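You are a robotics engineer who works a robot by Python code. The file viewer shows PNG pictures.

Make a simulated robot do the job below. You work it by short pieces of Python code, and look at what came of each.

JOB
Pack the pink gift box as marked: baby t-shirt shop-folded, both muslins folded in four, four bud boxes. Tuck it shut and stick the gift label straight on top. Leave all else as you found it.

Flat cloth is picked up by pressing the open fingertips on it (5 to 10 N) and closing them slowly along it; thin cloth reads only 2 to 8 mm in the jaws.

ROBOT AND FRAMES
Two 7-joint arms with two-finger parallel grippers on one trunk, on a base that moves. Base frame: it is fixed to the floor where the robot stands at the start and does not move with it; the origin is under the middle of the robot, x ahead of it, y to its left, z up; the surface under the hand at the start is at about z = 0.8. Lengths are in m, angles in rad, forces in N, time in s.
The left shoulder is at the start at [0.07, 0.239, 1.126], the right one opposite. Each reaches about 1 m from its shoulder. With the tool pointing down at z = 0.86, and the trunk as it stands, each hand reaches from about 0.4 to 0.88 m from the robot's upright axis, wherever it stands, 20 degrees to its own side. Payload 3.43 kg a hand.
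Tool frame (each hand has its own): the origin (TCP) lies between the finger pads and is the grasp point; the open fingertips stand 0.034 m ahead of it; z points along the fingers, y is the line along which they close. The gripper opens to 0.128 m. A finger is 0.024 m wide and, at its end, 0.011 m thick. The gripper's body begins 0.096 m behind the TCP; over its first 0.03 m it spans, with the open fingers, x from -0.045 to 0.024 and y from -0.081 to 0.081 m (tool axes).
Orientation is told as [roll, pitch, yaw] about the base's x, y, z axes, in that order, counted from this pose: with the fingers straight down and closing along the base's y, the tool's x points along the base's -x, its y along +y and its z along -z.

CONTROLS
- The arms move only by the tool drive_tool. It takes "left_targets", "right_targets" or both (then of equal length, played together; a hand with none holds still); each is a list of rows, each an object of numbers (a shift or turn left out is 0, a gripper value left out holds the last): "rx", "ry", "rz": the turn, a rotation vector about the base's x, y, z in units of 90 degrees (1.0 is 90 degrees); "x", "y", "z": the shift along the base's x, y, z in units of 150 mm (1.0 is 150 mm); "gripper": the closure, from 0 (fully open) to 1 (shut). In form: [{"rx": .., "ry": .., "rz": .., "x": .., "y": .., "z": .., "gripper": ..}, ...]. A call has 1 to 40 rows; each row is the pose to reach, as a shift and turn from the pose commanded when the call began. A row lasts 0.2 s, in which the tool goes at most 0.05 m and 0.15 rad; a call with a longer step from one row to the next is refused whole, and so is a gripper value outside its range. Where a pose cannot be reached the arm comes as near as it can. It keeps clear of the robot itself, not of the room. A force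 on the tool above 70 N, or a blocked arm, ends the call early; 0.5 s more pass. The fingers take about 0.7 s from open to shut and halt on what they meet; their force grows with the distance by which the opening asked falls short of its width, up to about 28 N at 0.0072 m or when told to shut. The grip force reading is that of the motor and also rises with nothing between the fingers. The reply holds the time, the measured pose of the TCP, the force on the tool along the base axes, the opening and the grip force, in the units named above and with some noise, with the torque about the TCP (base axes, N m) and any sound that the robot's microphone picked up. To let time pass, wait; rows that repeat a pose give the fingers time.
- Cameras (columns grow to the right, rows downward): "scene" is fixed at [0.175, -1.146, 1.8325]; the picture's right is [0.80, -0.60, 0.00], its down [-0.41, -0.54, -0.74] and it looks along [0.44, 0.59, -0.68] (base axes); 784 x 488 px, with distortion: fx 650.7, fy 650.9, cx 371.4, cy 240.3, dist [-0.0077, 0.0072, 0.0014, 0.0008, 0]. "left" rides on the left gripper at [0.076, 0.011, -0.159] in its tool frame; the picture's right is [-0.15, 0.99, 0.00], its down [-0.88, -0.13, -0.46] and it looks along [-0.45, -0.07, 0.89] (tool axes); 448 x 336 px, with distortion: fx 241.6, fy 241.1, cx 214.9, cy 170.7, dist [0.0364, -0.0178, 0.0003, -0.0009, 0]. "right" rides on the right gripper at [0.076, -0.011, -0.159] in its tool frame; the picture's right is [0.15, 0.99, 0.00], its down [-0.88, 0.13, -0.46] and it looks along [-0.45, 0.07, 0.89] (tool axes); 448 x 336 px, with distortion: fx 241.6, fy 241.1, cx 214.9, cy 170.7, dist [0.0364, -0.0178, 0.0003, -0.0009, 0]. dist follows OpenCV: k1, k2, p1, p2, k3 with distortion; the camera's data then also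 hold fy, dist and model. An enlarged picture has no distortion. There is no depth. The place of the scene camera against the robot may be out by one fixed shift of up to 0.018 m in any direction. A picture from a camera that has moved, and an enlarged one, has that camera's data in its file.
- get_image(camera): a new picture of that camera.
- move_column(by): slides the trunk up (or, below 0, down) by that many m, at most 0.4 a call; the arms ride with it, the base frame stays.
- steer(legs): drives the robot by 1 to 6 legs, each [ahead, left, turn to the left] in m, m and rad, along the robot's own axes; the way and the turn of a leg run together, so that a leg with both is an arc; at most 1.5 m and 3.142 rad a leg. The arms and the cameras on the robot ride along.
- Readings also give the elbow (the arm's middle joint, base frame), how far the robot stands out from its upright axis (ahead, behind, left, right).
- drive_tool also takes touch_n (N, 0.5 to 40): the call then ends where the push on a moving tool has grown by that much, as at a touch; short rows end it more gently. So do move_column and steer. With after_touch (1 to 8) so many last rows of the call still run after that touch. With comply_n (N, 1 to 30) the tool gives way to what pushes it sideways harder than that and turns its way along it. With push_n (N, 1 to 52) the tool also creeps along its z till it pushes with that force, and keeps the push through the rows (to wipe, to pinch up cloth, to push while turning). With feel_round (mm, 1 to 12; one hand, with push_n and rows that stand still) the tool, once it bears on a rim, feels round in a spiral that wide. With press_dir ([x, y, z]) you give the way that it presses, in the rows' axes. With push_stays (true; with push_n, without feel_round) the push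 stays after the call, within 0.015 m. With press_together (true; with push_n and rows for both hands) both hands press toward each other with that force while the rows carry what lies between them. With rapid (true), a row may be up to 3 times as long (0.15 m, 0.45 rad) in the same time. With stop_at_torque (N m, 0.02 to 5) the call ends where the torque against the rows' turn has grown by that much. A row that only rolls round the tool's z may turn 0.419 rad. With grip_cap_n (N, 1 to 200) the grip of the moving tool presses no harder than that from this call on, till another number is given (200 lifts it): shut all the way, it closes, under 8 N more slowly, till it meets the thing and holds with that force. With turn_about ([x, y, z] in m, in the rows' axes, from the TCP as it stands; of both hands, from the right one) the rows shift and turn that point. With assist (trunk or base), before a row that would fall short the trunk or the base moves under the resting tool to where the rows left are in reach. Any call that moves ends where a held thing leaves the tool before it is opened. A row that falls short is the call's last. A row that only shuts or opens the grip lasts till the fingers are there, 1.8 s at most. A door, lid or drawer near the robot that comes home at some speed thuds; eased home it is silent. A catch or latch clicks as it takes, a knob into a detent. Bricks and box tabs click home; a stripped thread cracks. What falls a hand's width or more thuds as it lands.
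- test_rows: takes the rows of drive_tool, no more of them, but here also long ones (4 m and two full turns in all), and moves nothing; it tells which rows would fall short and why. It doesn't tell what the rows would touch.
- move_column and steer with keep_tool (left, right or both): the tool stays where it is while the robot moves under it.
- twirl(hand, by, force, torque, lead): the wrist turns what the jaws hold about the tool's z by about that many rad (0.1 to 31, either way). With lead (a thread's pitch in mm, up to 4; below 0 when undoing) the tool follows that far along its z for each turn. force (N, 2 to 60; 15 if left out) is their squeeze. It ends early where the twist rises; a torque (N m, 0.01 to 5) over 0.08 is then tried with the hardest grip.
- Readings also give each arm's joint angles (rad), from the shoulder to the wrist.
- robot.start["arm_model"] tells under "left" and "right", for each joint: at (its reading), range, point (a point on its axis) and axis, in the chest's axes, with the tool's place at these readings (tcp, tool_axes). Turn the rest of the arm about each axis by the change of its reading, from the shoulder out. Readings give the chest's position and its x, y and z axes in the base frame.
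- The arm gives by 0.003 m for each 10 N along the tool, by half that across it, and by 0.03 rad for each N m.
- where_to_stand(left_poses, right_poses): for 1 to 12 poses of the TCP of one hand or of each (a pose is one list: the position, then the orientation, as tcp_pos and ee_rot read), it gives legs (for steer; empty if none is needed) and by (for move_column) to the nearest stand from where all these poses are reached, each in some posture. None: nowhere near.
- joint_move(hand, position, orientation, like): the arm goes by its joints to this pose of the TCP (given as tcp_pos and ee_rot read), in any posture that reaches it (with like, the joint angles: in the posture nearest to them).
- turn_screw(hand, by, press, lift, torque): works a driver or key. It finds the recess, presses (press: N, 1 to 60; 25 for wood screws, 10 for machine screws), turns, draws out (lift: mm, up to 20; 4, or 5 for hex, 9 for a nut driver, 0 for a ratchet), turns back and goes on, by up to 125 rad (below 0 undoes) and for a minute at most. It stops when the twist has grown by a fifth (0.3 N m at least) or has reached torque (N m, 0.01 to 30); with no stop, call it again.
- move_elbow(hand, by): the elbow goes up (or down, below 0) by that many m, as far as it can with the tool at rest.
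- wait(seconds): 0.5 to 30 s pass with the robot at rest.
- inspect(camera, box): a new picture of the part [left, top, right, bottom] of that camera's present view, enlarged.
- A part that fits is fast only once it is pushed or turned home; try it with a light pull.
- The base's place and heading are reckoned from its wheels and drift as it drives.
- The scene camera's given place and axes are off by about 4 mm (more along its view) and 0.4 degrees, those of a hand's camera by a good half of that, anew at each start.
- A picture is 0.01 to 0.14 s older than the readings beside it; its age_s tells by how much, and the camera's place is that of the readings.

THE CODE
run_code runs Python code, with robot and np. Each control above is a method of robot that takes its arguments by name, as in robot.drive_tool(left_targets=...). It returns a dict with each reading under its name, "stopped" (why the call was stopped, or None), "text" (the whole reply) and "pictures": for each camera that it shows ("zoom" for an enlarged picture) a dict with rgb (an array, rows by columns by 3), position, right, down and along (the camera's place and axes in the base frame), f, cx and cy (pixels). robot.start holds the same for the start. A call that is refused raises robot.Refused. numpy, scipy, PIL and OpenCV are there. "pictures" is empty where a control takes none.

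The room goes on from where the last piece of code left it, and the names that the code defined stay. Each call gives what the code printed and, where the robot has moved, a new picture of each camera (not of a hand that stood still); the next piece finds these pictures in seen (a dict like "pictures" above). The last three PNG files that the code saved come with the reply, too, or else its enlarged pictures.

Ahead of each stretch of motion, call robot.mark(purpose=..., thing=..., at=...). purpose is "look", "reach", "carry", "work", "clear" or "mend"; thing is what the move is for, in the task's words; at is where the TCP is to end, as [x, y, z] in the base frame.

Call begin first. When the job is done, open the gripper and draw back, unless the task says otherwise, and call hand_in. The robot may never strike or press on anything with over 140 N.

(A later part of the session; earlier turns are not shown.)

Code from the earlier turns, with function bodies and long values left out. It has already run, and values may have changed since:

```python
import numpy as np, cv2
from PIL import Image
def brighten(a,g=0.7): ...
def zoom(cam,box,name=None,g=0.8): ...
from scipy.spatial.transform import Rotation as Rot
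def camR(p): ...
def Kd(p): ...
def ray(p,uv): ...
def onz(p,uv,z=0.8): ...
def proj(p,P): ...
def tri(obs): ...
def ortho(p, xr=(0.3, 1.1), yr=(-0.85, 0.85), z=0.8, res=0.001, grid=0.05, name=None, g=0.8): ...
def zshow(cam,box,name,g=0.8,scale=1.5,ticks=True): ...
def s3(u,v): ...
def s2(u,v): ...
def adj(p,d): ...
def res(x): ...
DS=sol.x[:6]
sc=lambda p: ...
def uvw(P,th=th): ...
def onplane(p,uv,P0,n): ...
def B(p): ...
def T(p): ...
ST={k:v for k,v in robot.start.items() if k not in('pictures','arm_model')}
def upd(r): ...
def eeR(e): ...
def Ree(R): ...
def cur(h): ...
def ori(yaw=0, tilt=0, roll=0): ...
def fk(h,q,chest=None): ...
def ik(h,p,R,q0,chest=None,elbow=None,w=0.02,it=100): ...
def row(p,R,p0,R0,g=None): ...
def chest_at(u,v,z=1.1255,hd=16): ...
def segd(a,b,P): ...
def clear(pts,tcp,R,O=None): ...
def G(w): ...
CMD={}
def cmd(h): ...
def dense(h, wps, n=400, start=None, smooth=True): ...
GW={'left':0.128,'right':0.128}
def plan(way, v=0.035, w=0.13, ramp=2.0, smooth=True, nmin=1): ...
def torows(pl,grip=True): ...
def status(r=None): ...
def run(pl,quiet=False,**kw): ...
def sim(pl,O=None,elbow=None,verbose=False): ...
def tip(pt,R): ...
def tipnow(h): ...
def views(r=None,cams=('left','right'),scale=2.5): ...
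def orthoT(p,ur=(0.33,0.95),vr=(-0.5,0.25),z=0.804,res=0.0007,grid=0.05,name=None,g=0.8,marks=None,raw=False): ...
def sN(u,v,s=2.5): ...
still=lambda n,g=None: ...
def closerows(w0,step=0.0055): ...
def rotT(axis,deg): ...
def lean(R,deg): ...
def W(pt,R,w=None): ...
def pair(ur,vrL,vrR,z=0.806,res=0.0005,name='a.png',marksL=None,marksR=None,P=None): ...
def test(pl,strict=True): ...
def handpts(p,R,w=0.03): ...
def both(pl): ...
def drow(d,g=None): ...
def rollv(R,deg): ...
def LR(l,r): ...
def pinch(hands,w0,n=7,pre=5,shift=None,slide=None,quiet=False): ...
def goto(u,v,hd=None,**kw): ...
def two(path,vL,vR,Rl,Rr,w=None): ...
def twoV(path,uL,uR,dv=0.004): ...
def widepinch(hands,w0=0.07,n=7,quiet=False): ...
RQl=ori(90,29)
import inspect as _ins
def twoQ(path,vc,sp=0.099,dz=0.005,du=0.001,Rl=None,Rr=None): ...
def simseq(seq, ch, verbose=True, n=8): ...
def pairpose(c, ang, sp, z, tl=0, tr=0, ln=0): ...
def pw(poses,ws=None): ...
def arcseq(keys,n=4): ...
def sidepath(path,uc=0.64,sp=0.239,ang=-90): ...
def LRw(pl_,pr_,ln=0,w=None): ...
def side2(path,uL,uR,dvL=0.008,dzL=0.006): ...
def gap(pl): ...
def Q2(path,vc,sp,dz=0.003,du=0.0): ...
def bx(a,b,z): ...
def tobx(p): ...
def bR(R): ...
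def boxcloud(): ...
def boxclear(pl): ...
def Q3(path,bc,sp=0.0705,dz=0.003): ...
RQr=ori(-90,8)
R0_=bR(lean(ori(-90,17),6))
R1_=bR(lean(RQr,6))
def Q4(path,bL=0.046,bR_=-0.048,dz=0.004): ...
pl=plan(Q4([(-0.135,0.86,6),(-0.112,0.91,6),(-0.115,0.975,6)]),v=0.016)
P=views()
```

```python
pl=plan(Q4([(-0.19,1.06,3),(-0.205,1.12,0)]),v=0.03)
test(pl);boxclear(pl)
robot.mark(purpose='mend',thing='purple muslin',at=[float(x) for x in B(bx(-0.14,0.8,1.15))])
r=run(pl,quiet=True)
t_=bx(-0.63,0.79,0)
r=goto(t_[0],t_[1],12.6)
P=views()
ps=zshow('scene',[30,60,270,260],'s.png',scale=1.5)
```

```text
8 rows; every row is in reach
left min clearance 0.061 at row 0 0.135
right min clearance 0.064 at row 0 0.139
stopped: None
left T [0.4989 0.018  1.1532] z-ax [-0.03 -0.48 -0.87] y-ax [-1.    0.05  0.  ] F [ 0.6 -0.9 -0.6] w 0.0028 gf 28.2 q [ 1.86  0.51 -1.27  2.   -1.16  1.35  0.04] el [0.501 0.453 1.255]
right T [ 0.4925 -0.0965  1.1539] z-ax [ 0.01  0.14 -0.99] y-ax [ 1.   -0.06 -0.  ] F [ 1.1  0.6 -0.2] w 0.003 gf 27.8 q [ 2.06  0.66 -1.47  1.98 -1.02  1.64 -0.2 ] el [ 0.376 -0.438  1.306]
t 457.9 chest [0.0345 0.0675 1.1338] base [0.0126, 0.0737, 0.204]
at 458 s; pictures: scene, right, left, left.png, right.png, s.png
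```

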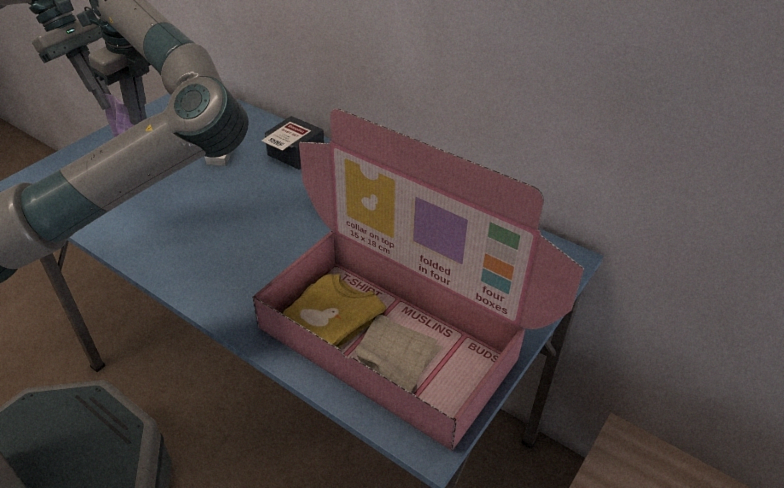

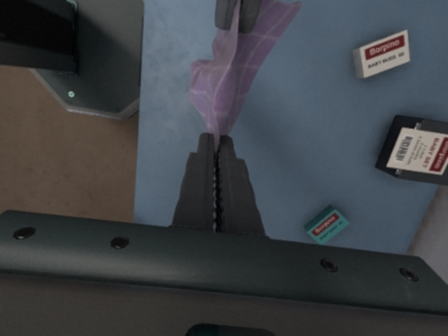

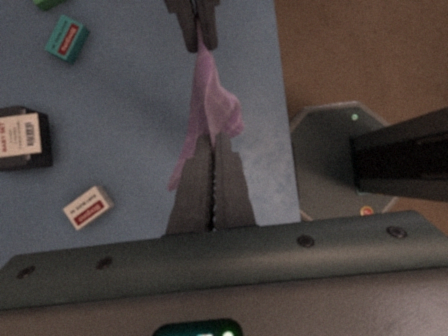

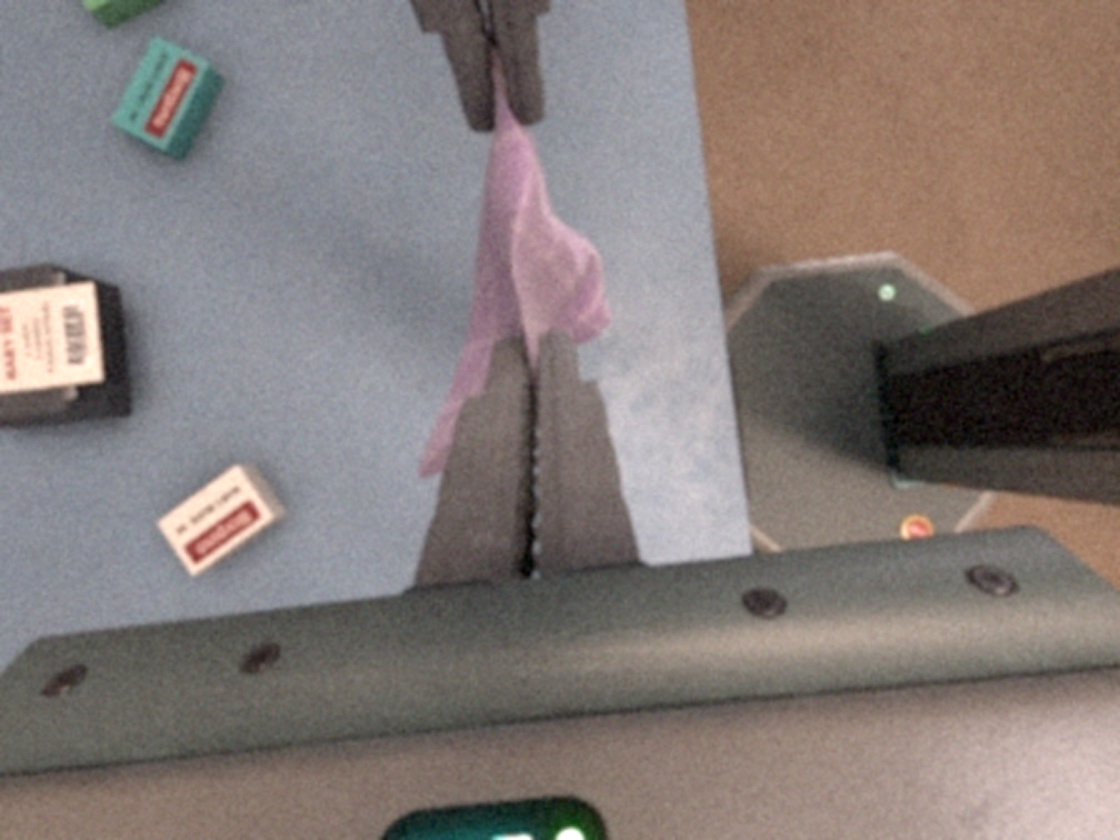

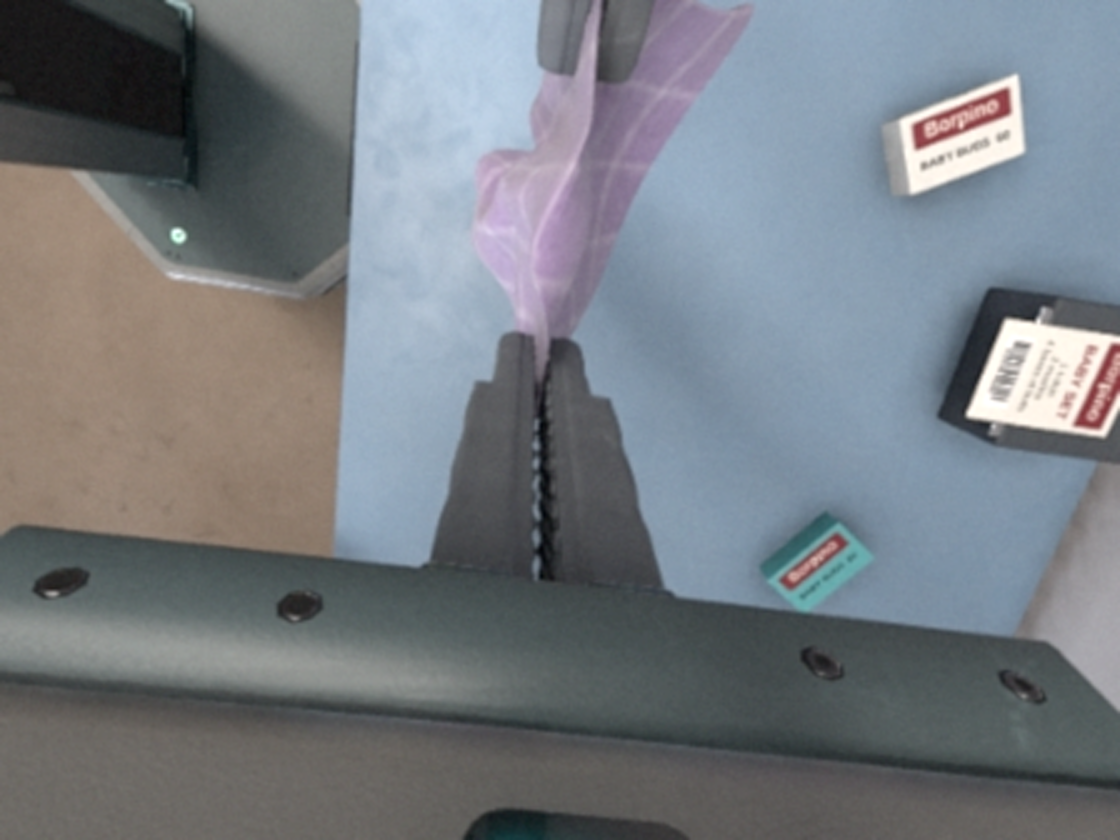

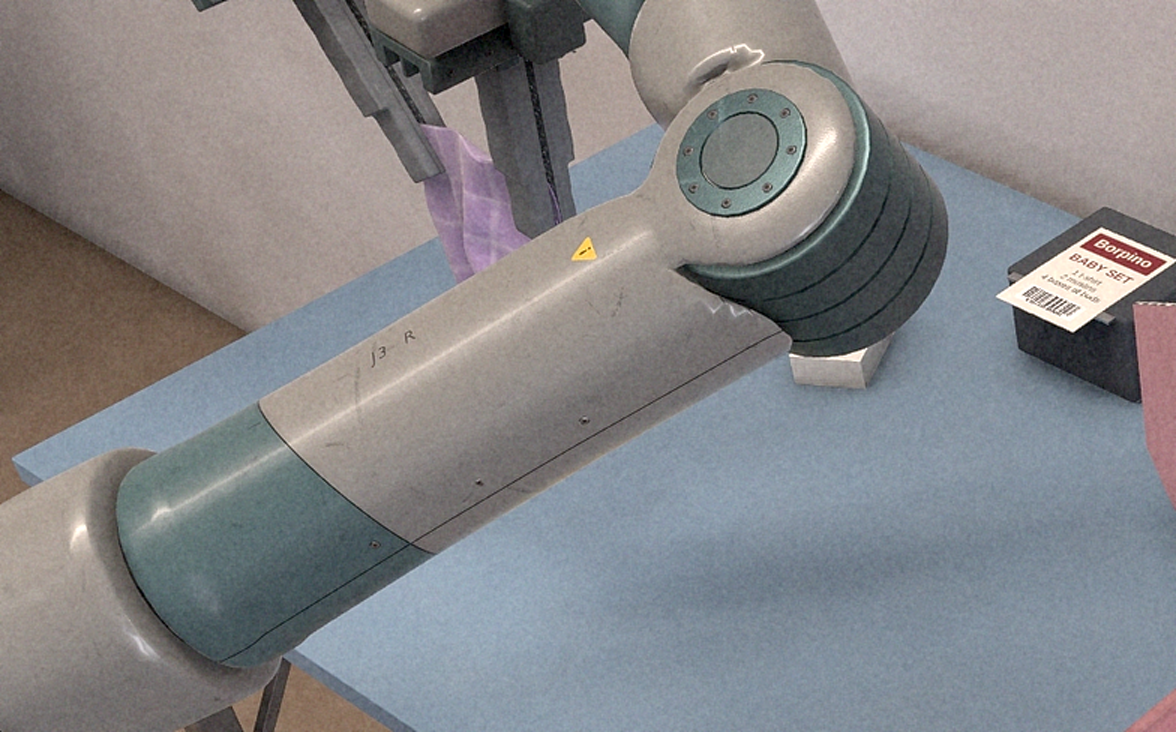

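```python
print('table front',T(onz(P['left'],sN(688,5),0.80)),T(onz(P['left'],sN(750,548),0.80)),'white box top corners',[T(onz(P['left'],sN(*x),0.83)) for x in [(155,521),(240,465),(277,515),(193,574)]])
HA=-4.0
def hR(R): return rotT([0,0,1],HA)@R
GW['right']=0.003
pr0=tipnow('right');pl0=tipnow('left')
way={'left':[W(pl0,hR(RQl)),W(pl0+[0,0.04,0.005],hR(RQl)),W([0.505,0.13,1.15],hR(RQl)),W([0.51,0.19,1.16],hR(RQl))],
     'right':[W(pr0,hR(RQr),0.04),W(pr0+[0,-0.015,0],hR(ori(-90,20)),0.05),W([0.497,-0.05,1.07],hR(ori(-90,55)),0.055),W([0.50,0.0,1.015],hR(ori(-90,82)),0.06)]}
pl=plan(way,v=0.025,w=0.12)
test(pl);both(pl)
```

```text
table front [ 0.326  -0.3302  0.8   ] [0.3628 0.1421 0.8   ] white box top corners [array([0.8558, 0.0274, 0.83  ]), array([ 0.7751, -0.0062,  0.83  ]), array([0.7507, 0.0413, 0.83  ]), array([0.8303, 0.0775, 0.83  ])]
14 rows; every row is in reach
left err 0.0001 {'upper': 0.759, 'fore': 0.533, 'hand': 0.436} q [ 1.85  0.89 -1.15  1.98 -0.96  1.57 -0.28] el [0.4188 0.595  1.226 ]
right err 0.0001 {'upper': 0.094, 'fore': 0.091, 'hand': 0.129} q [ 1.05  1.   -1.16  2.18 -0.74  0.54 -1.08] el [ 0.2818 -0.5378  1.0197]
hand-hand 0.026 arm-hand 0.098
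at 458 s; pictures: scene
```

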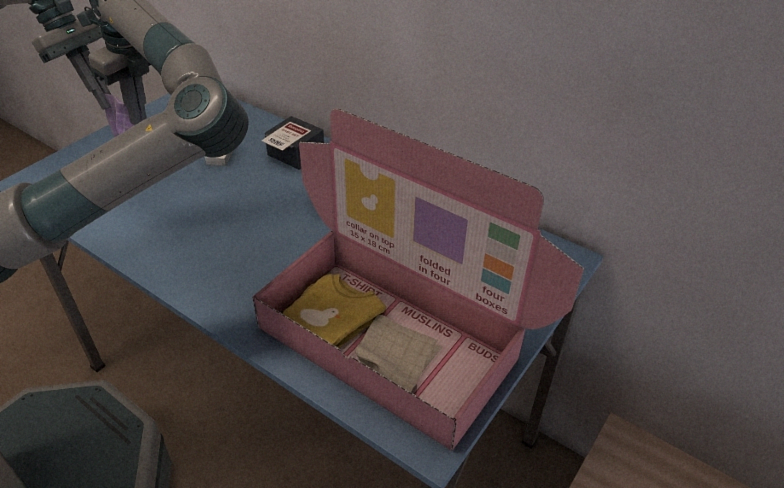

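```python
robot.mark(purpose='mend',thing='purple muslin',at=[float(x) for x in pl['right'][-1][0]])
r=upd(robot.drive_tool(right_targets=[{'gripper':G(0.035),'x':0.0}]));GW['right']=0.035
pl=plan(way,v=0.025,w=0.12)
r=run(pl)
P=views()
ps=zshow('scene',[0,20,180,170],'s.png',scale=1.5)
```

```text
stopped: None
  > left joints allow a turn about the tool's z of: [2.967, -4.014]
  > right joints allow a turn about the tool's z of: [5.585, -2.443]
left T [0.5109 0.2062 1.1896] z-ax [-0.04 -0.48 -0.88] y-ax [-1.    0.07  0.  ] F [ 0.7 -0.3 -0.9] w 0.0028 gf 28.3 q [ 1.84  0.9  -1.14  1.99 -0.96  1.58 -0.27] el [0.418 0.595 1.226]
right T [ 0.4978 -0.0337  1.0192] z-ax [ 0.07  0.99 -0.14] y-ax [ 1.   -0.07 -0.  ] F [ 1.9  1.9 -3. ] w 0.0587 gf 0.1 q [ 1.04  1.   -1.15  2.2  -0.77  0.53 -1.05] el [ 0.28  -0.539  1.017]
t 462.0 chest [0.0339 0.0676 1.1336] base [0.0126, 0.0738, 0.204]
at 463 s; pictures: scene, right, left, left.png, right.png, s.png
```

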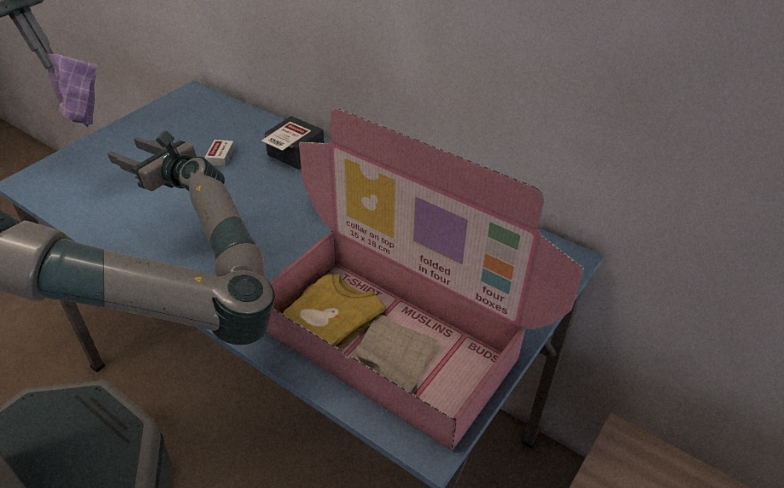

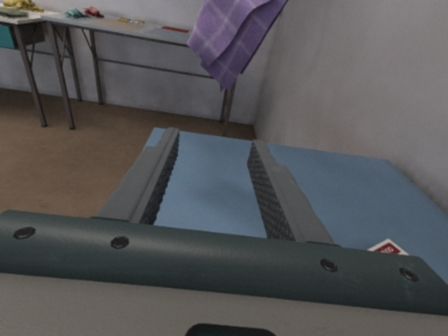

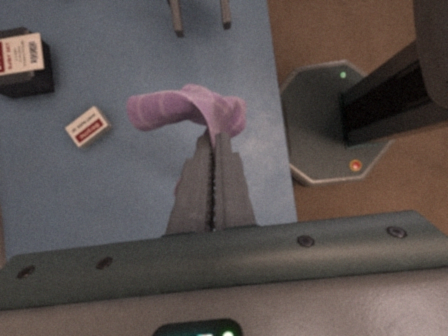

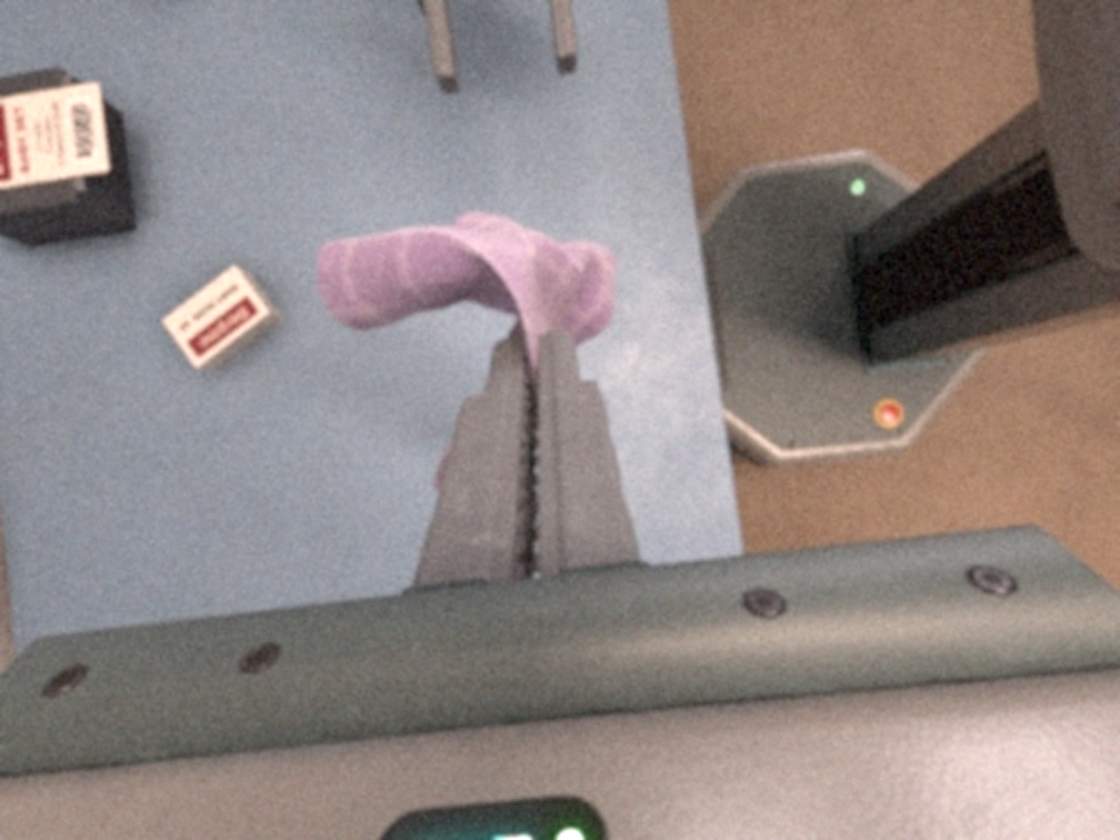

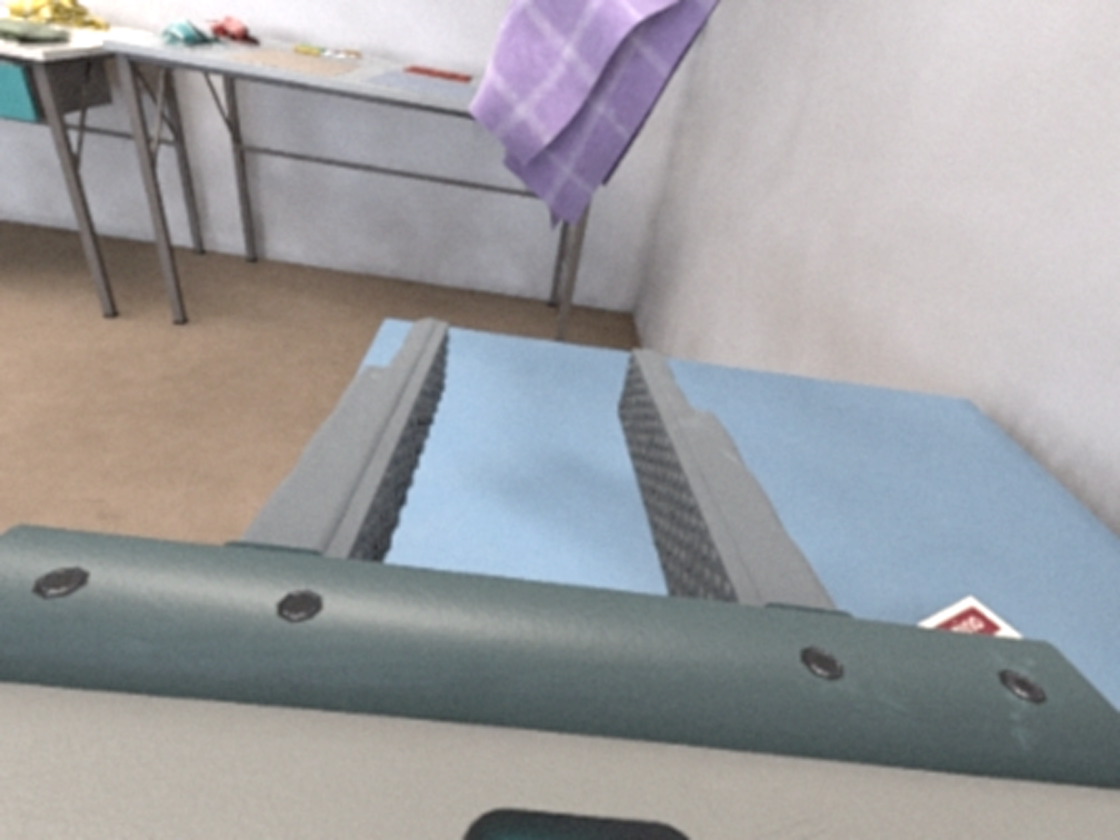

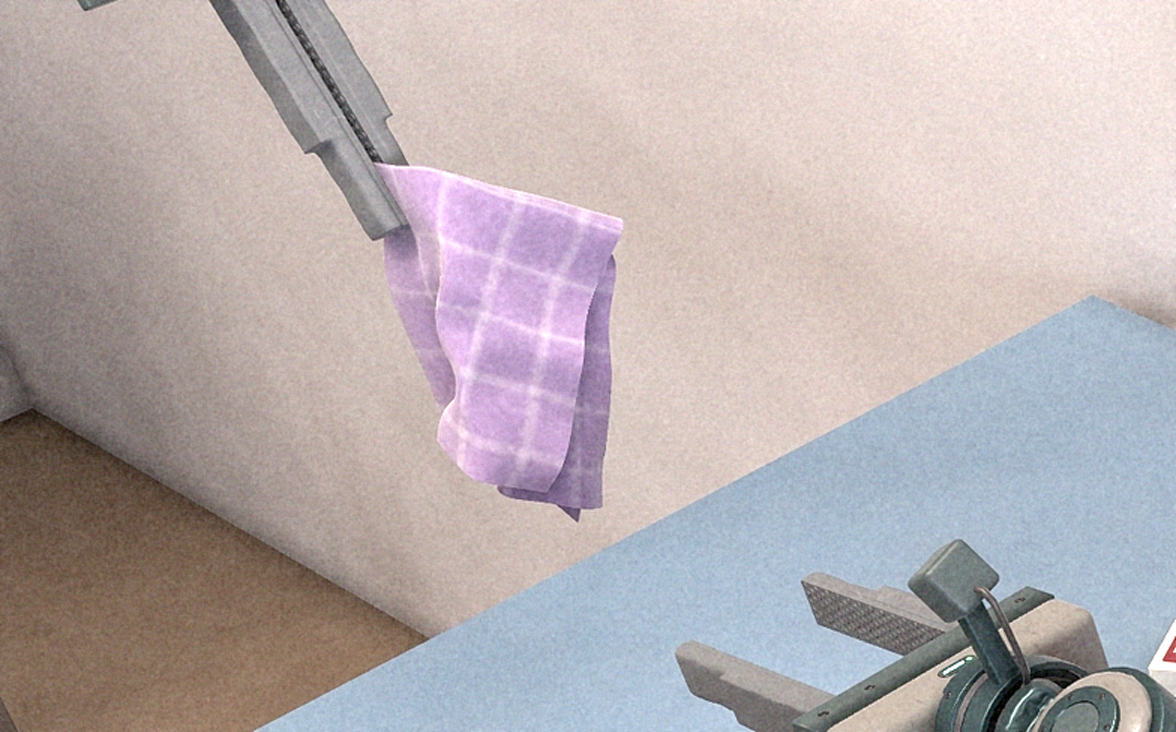

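```python
pr_=zshow('right',[175,0,305,100],'r.png',scale=2.4)
ps=zshow('scene',[45,75,115,135],'s.png',scale=1.3)
pl_=zshow('left',[115,70,265,200],'l.png',scale=2.2)
```

```text
at 463 s; pictures: r.png, s.png, l.png
```

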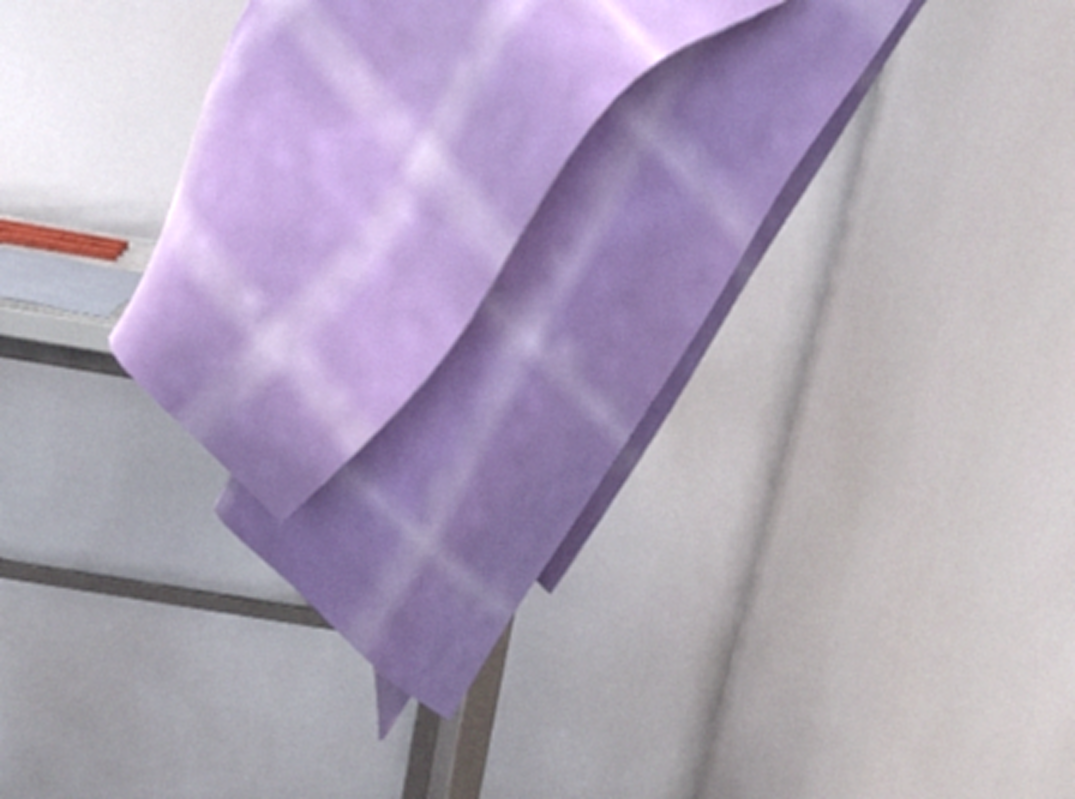

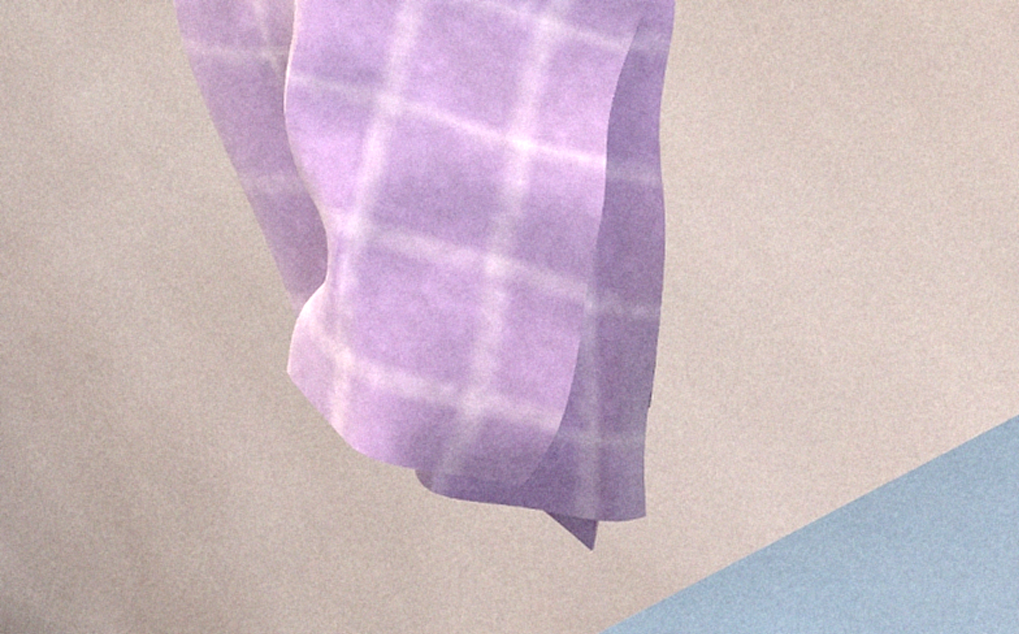

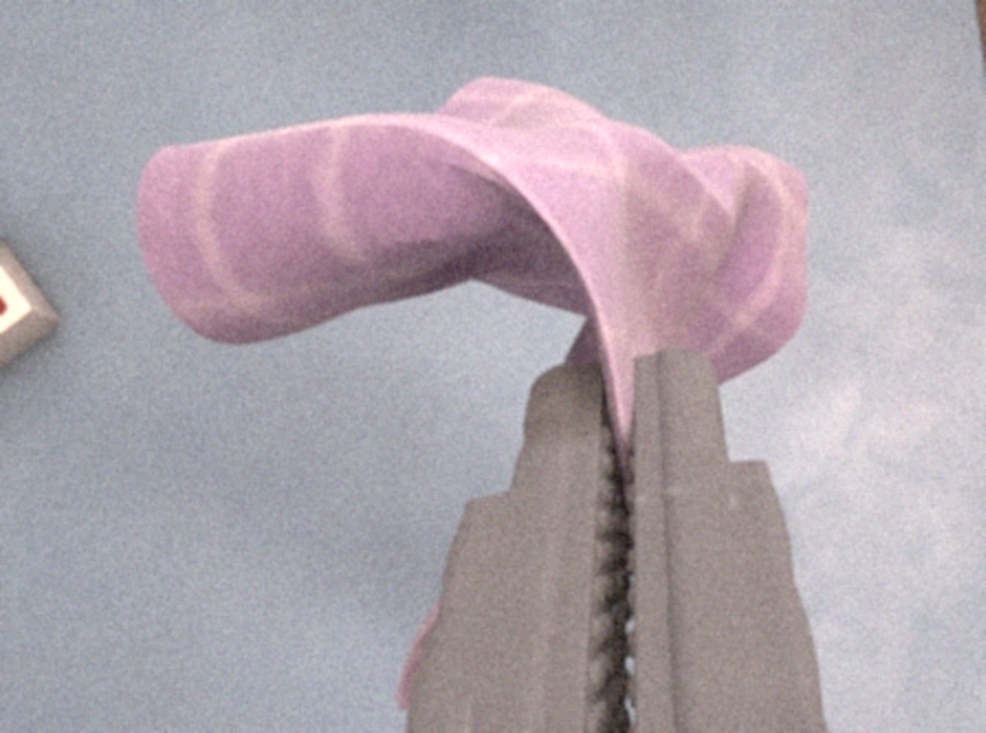

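```python
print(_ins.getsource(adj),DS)
def scodo(p,ang,p_true,p_odo,dz=0):
    q=dict(sc(p));Rz=Rot.from_euler('z',ang,degrees=True).as_matrix()
    a=B([p_true[0],p_true[1],0]);b=B([p_odo[0],p_odo[1],dz])
    q['position']=Rz@(np.array(q['position'])-a)+b
    for k in ('right','down','along'): q[k]=Rz@np.array(q[k])
    return q
ps2=zshow('scene',[0,20,180,180],'s.png',scale=1.5)
ODO=(-4.45,(0.34,0.475),(0.389,0.470))
q=scodo(ps2,*ODO)
im=q['rgb'].copy()
for h in ['left','right']:
    p,R=cur(h);w=ST[h+'_grip_width']
    for s in (-1,1):
        for x in (-0.012,0.012):
            uv=proj(q,p+R@np.array([x,s*w/2,0.034]));cv2.drawMarker(im,tuple(int(round(c)) for c in uv),(255,0,0),cv2.MARKER_CROSS,10,1)
Image.fromarray(im).save('s.png')
```

```text
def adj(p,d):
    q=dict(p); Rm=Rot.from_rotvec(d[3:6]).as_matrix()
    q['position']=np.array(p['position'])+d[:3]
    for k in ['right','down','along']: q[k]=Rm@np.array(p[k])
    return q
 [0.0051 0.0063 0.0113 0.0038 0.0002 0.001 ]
at 463 s; pictures: s.png
```

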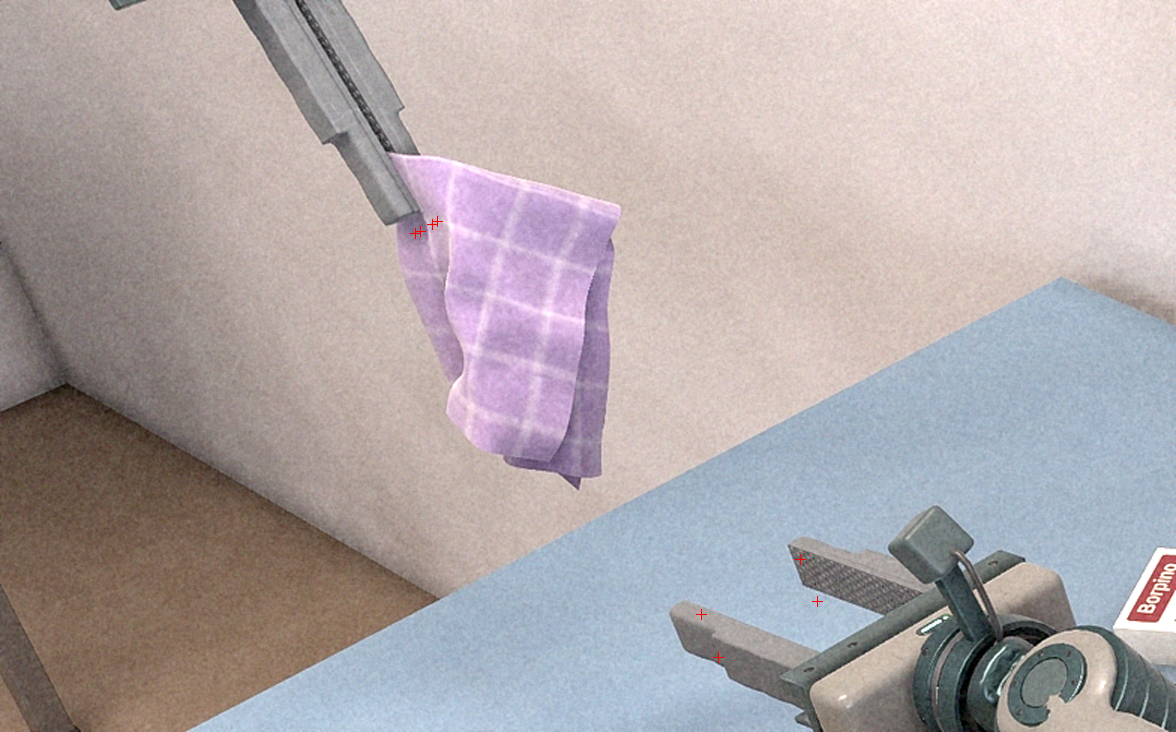

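```python
SOFF=np.array([-14.0,-14.0])/ps2['f']
def scq(p):
    q=scodo(p,*ODO);q['cx']=q['cx']+SOFF[0]*q['f'];q['cy']=q['cy']+SOFF[1]*q['f'];return q
q=scq(ps)
for nm,a,b in [('A near',(282,520),(520,482)),('B near',(452,718),(645,516)),('B far',(383,740),(592,550)),('A far',(550,593),(652,405)),('A crest',(110,340),(288,372)),('B near bend',(217,510),(416,475)),('A x11',(275,350),(478,403)),('B x11',(425,540),(590,440))]:
    X,e=tri([(pr_,a),(q,b)]);print(nm,T(X),e)
print(tipnow('left'))
```

```text
A near [0.4918 0.1166 1.0553] [array([-2.,  2.]), array([ 0.4, -1.6])]
B near [0.522  0.1244 1.0283] [array([-3.3,  3.1]), array([ 0.7, -2.9])]
B far [0.5133 0.1348 1.0205] [array([-2.1,  2.3]), array([ 0.4, -2.1])]
A far [0.5344 0.1286 1.0481] [array([-1.1,  0.9]), array([ 0.4, -0.8])]
A crest [0.4687 0.1554 1.0744] [array([ 27.1, -30.9]), array([-5.2, 28. ])]
B near bend [0.484  0.143  1.0509] [array([ 3.9, -4.3]), array([-0.7,  4.2])]
A x11 [0.4881 0.1156 1.0769] [array([-1.7,  1.6]), array([ 0.4, -1.2])]
B x11 [0.5126 0.1195 1.0544] [array([-4.8,  4.2]), array([ 1.2, -3.8])]
[0.5097 0.1898 1.1598]
at 463 s; pictures: none, as the robot has not moved
```

```python
RLh=rotT([0,0,1],-50)@hR(RQl)
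def RRh(t,y=40): return rotT([0,0,1],y)@hR(ori(-90,t))
way={'left':[W([0.535,0.205,1.16],rotT([0,0,1],-25)@hR(RQl)),W([0.56,0.21,1.16],RLh)],
     'right':[W([0.53,0.05,1.04],RRh(92,20),0.05),W([0.555,0.10,1.06],RRh(100),0.04)]}
pl=plan(way,v=0.025,w=0.1)
test(pl,False);both(pl)
pl2=plan({'right':[W([0.53,0.05,1.04],RRh(92,20),0.05),W([0.555,0.10,1.06],RRh(100),0.04),W([0.485,0.19,1.07],RRh(100),0.04)]});test(pl2,False);sim(pl2);
```

```text
11 rows; every row is in reach
left err 0.0001 {'upper': 0.759, 'fore': 0.682, 'hand': 0.608} q [ 1.8   0.66 -1.21  1.5  -0.84  1.99 -1.27] el [0.48   0.5134 1.2273]
right err 0.0001 {'upper': -0.005, 'fore': 0.015, 'hand': 0.117} q [ 1.1   0.33 -1.04  1.33 -0.38  1.43 -1.38] el [ 0.4462 -0.3183  0.9596]
hand-hand 0.118 arm-hand 0.316
12 rows; every row is in reach
right err 0.0 {'upper': -0.004, 'fore': 0.016, 'hand': 0.117} q [ 1.06  0.27 -1.09  1.57 -0.45  1.14 -1.33] el [ 0.4475 -0.2901  0.9423]
at 463 s; pictures: scene
```

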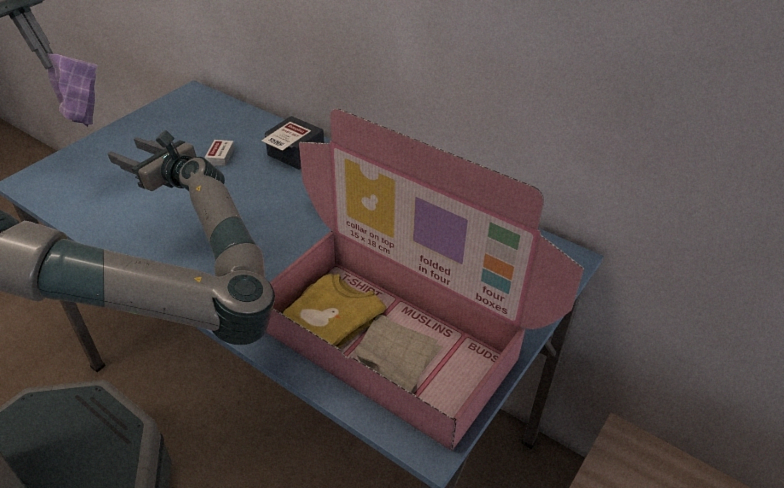

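```python
robot.mark(purpose='mend',thing='purple muslin',at=[float(x) for x in B(tip([0.555,0.10,1.18],RRh(100)))])
r=upd(robot.move_column(by=0.12));CMD.clear()
RLh=rotT([0,0,1],-50)@hR(ori(90,25))
way={'left':[W([0.535,0.205,1.275],rotT([0,0,1],-25)@hR(ori(90,27))),W([0.555,0.215,1.275],RLh)],
     'right':[W([0.53,0.05,1.15],RRh(92,20),0.05),W([0.55,0.105,1.165],RRh(100),0.04)]}
pl=plan(way,v=0.025,w=0.1)
test(pl);both(pl)
r=run(pl)
P=views()
ps=zshow('scene',[20,0,180,130],'s.png',scale=1.5)
```

```text
11 rows; every row is in reach
left err 0.0001 {'upper': 0.792, 'fore': 0.73, 'hand': 0.645} q [ 1.81  0.68 -1.2   1.56 -0.89  1.99 -1.24] el [0.4773 0.5185 1.3479]
right err 0.0001 {'upper': 0.109, 'fore': 0.088, 'hand': 0.118} q [ 1.08  0.34 -1.06  1.34 -0.38  1.42 -1.41] el [ 0.4437 -0.3185  1.0729]
hand-hand 0.126 arm-hand 0.320
stopped: None
  > left joints allow a turn about the tool's z of: [1.745, -4.887]
  > right joints allow a turn about the tool's z of: [5.236, -2.094]
left T [0.5665 0.2228 1.3066] z-ax [-0.34 -0.26 -0.91] y-ax [-0.59  0.81 -0.01] F [ 0.1 -0.5 -0.6] w 0.0028 gf 27.5 q [ 1.92  0.71 -1.37  1.59 -0.82  1.89 -1.3 ] el [0.46  0.531 1.379]
right T [0.5695 0.0779 1.16  ] z-ax [-0.58  0.79  0.17] y-ax [0.81 0.59 0.  ] F [ 3.7  3.7 -4.5] w 0.0405 gf 0.1 q [ 1.07  0.34 -1.05  1.36 -0.39  1.41 -1.4 ] el [ 0.442 -0.321  1.072]
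t 468.6 chest [0.0358 0.0684 1.2542] base [0.0126, 0.0738, 0.204]
at 469 s; pictures: scene, right, left, left.png, right.png, s.png
```

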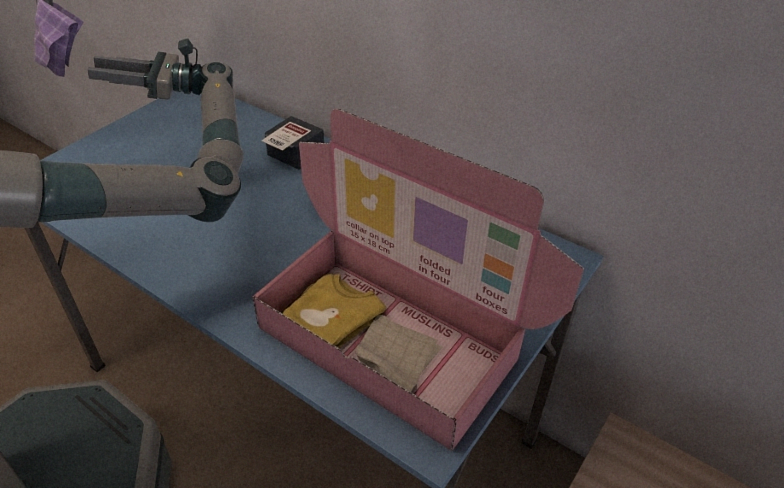

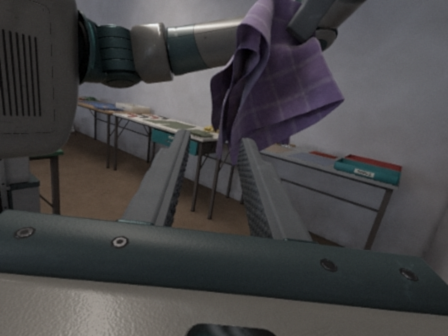

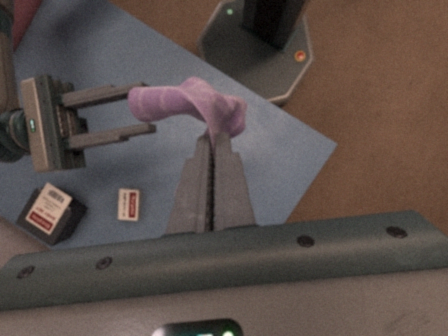

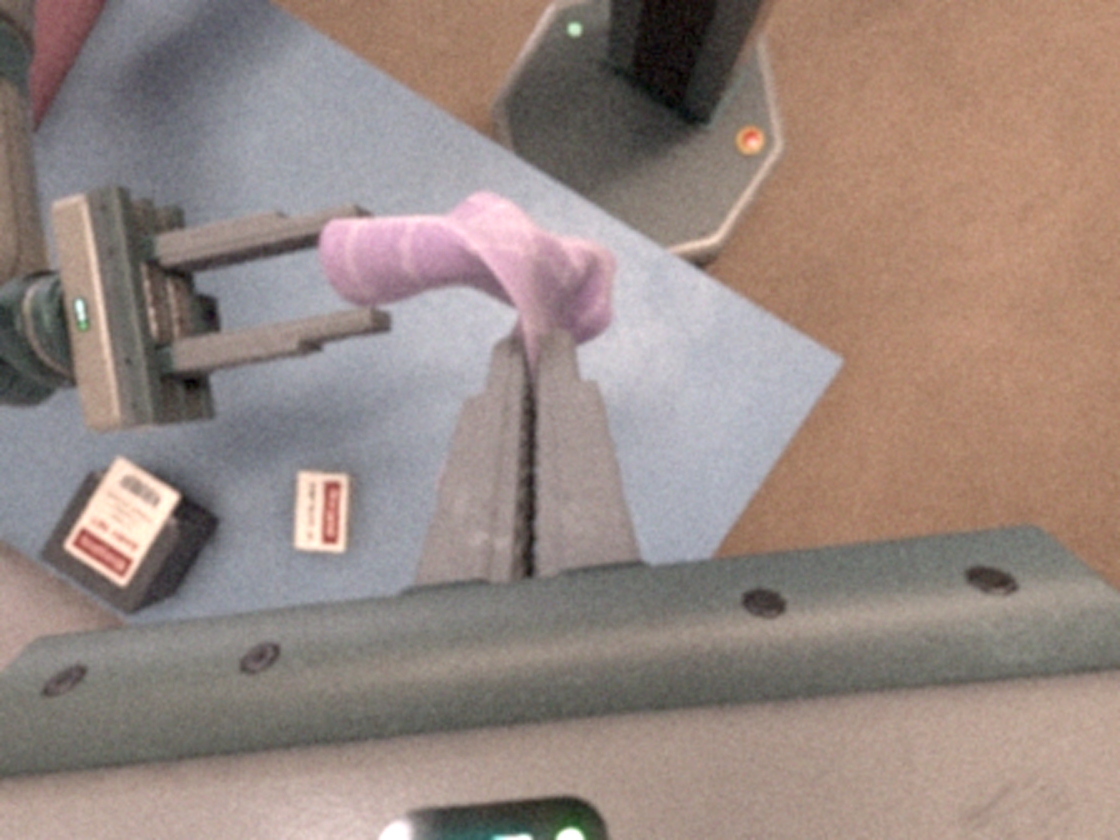

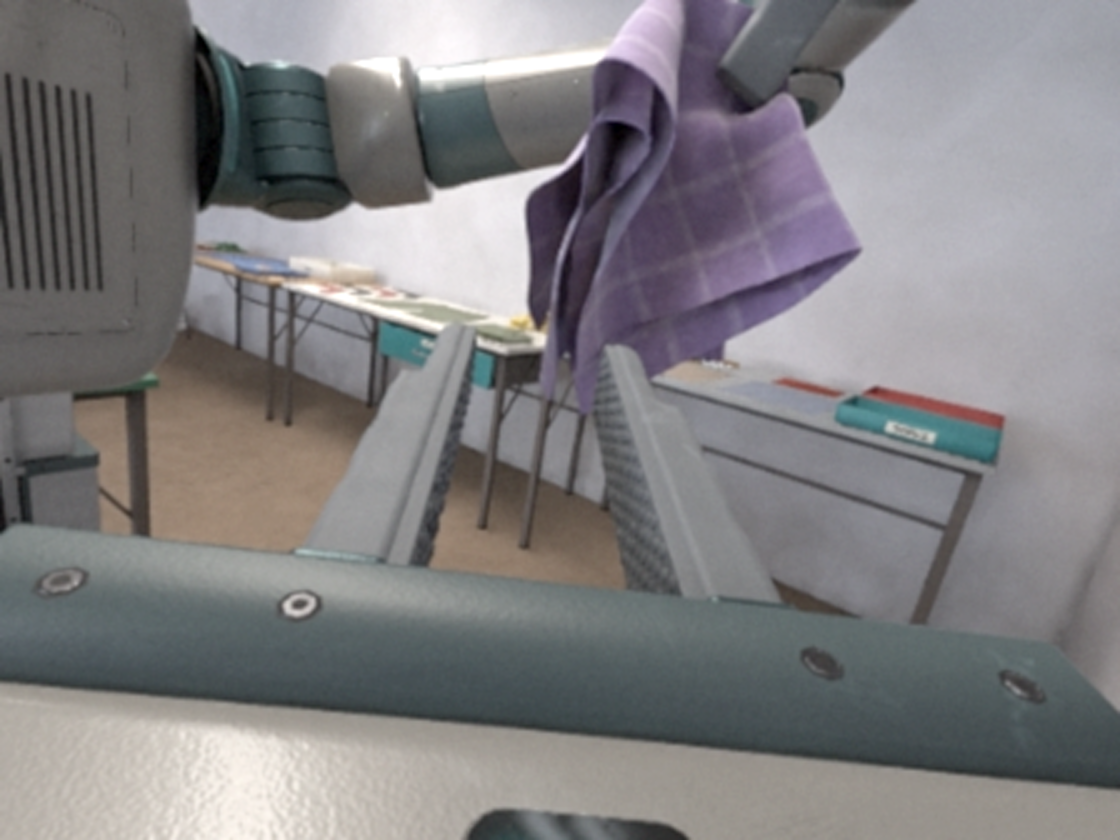

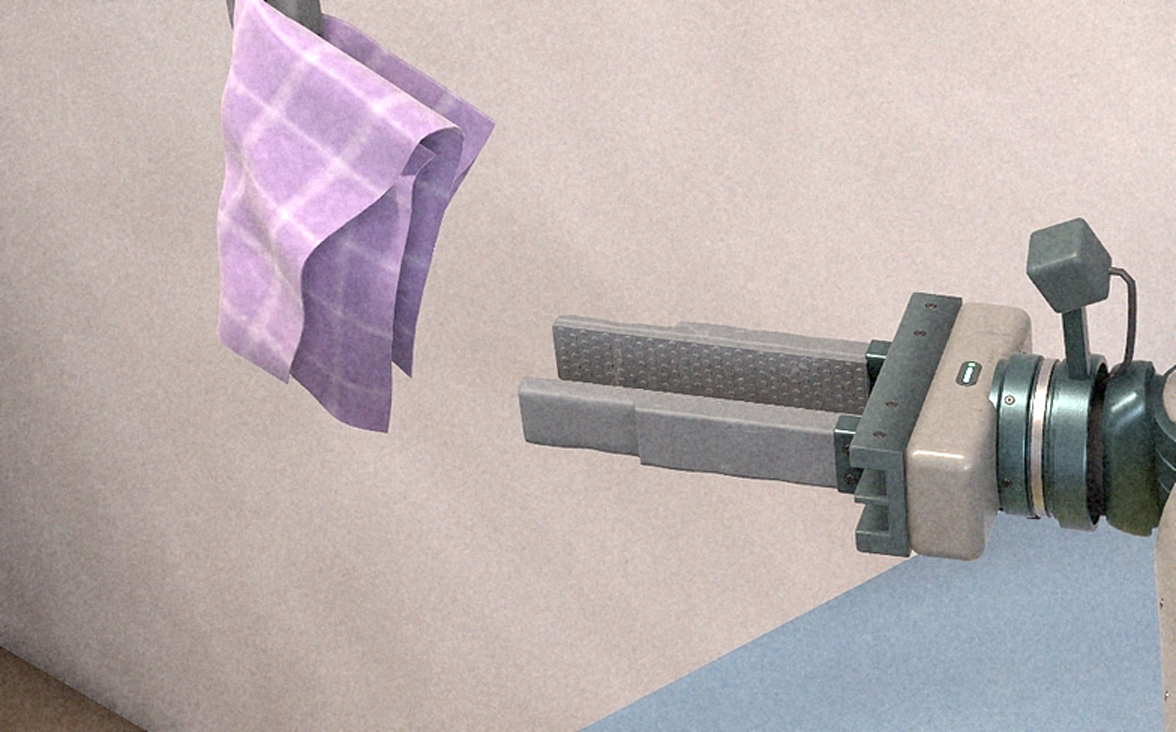

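```python
pr_=zshow('right',[180,10,320,180],'r.png',scale=2.6,g=0.6)
ps=zshow('scene',[30,15,100,85],'s.png',scale=1.6)
print(pr_['rgb'].shape,ps['rgb'].shape)
```

```text
(866, 1165, 3) (781, 1254, 3)
at 469 s; pictures: r.png, s.png
```

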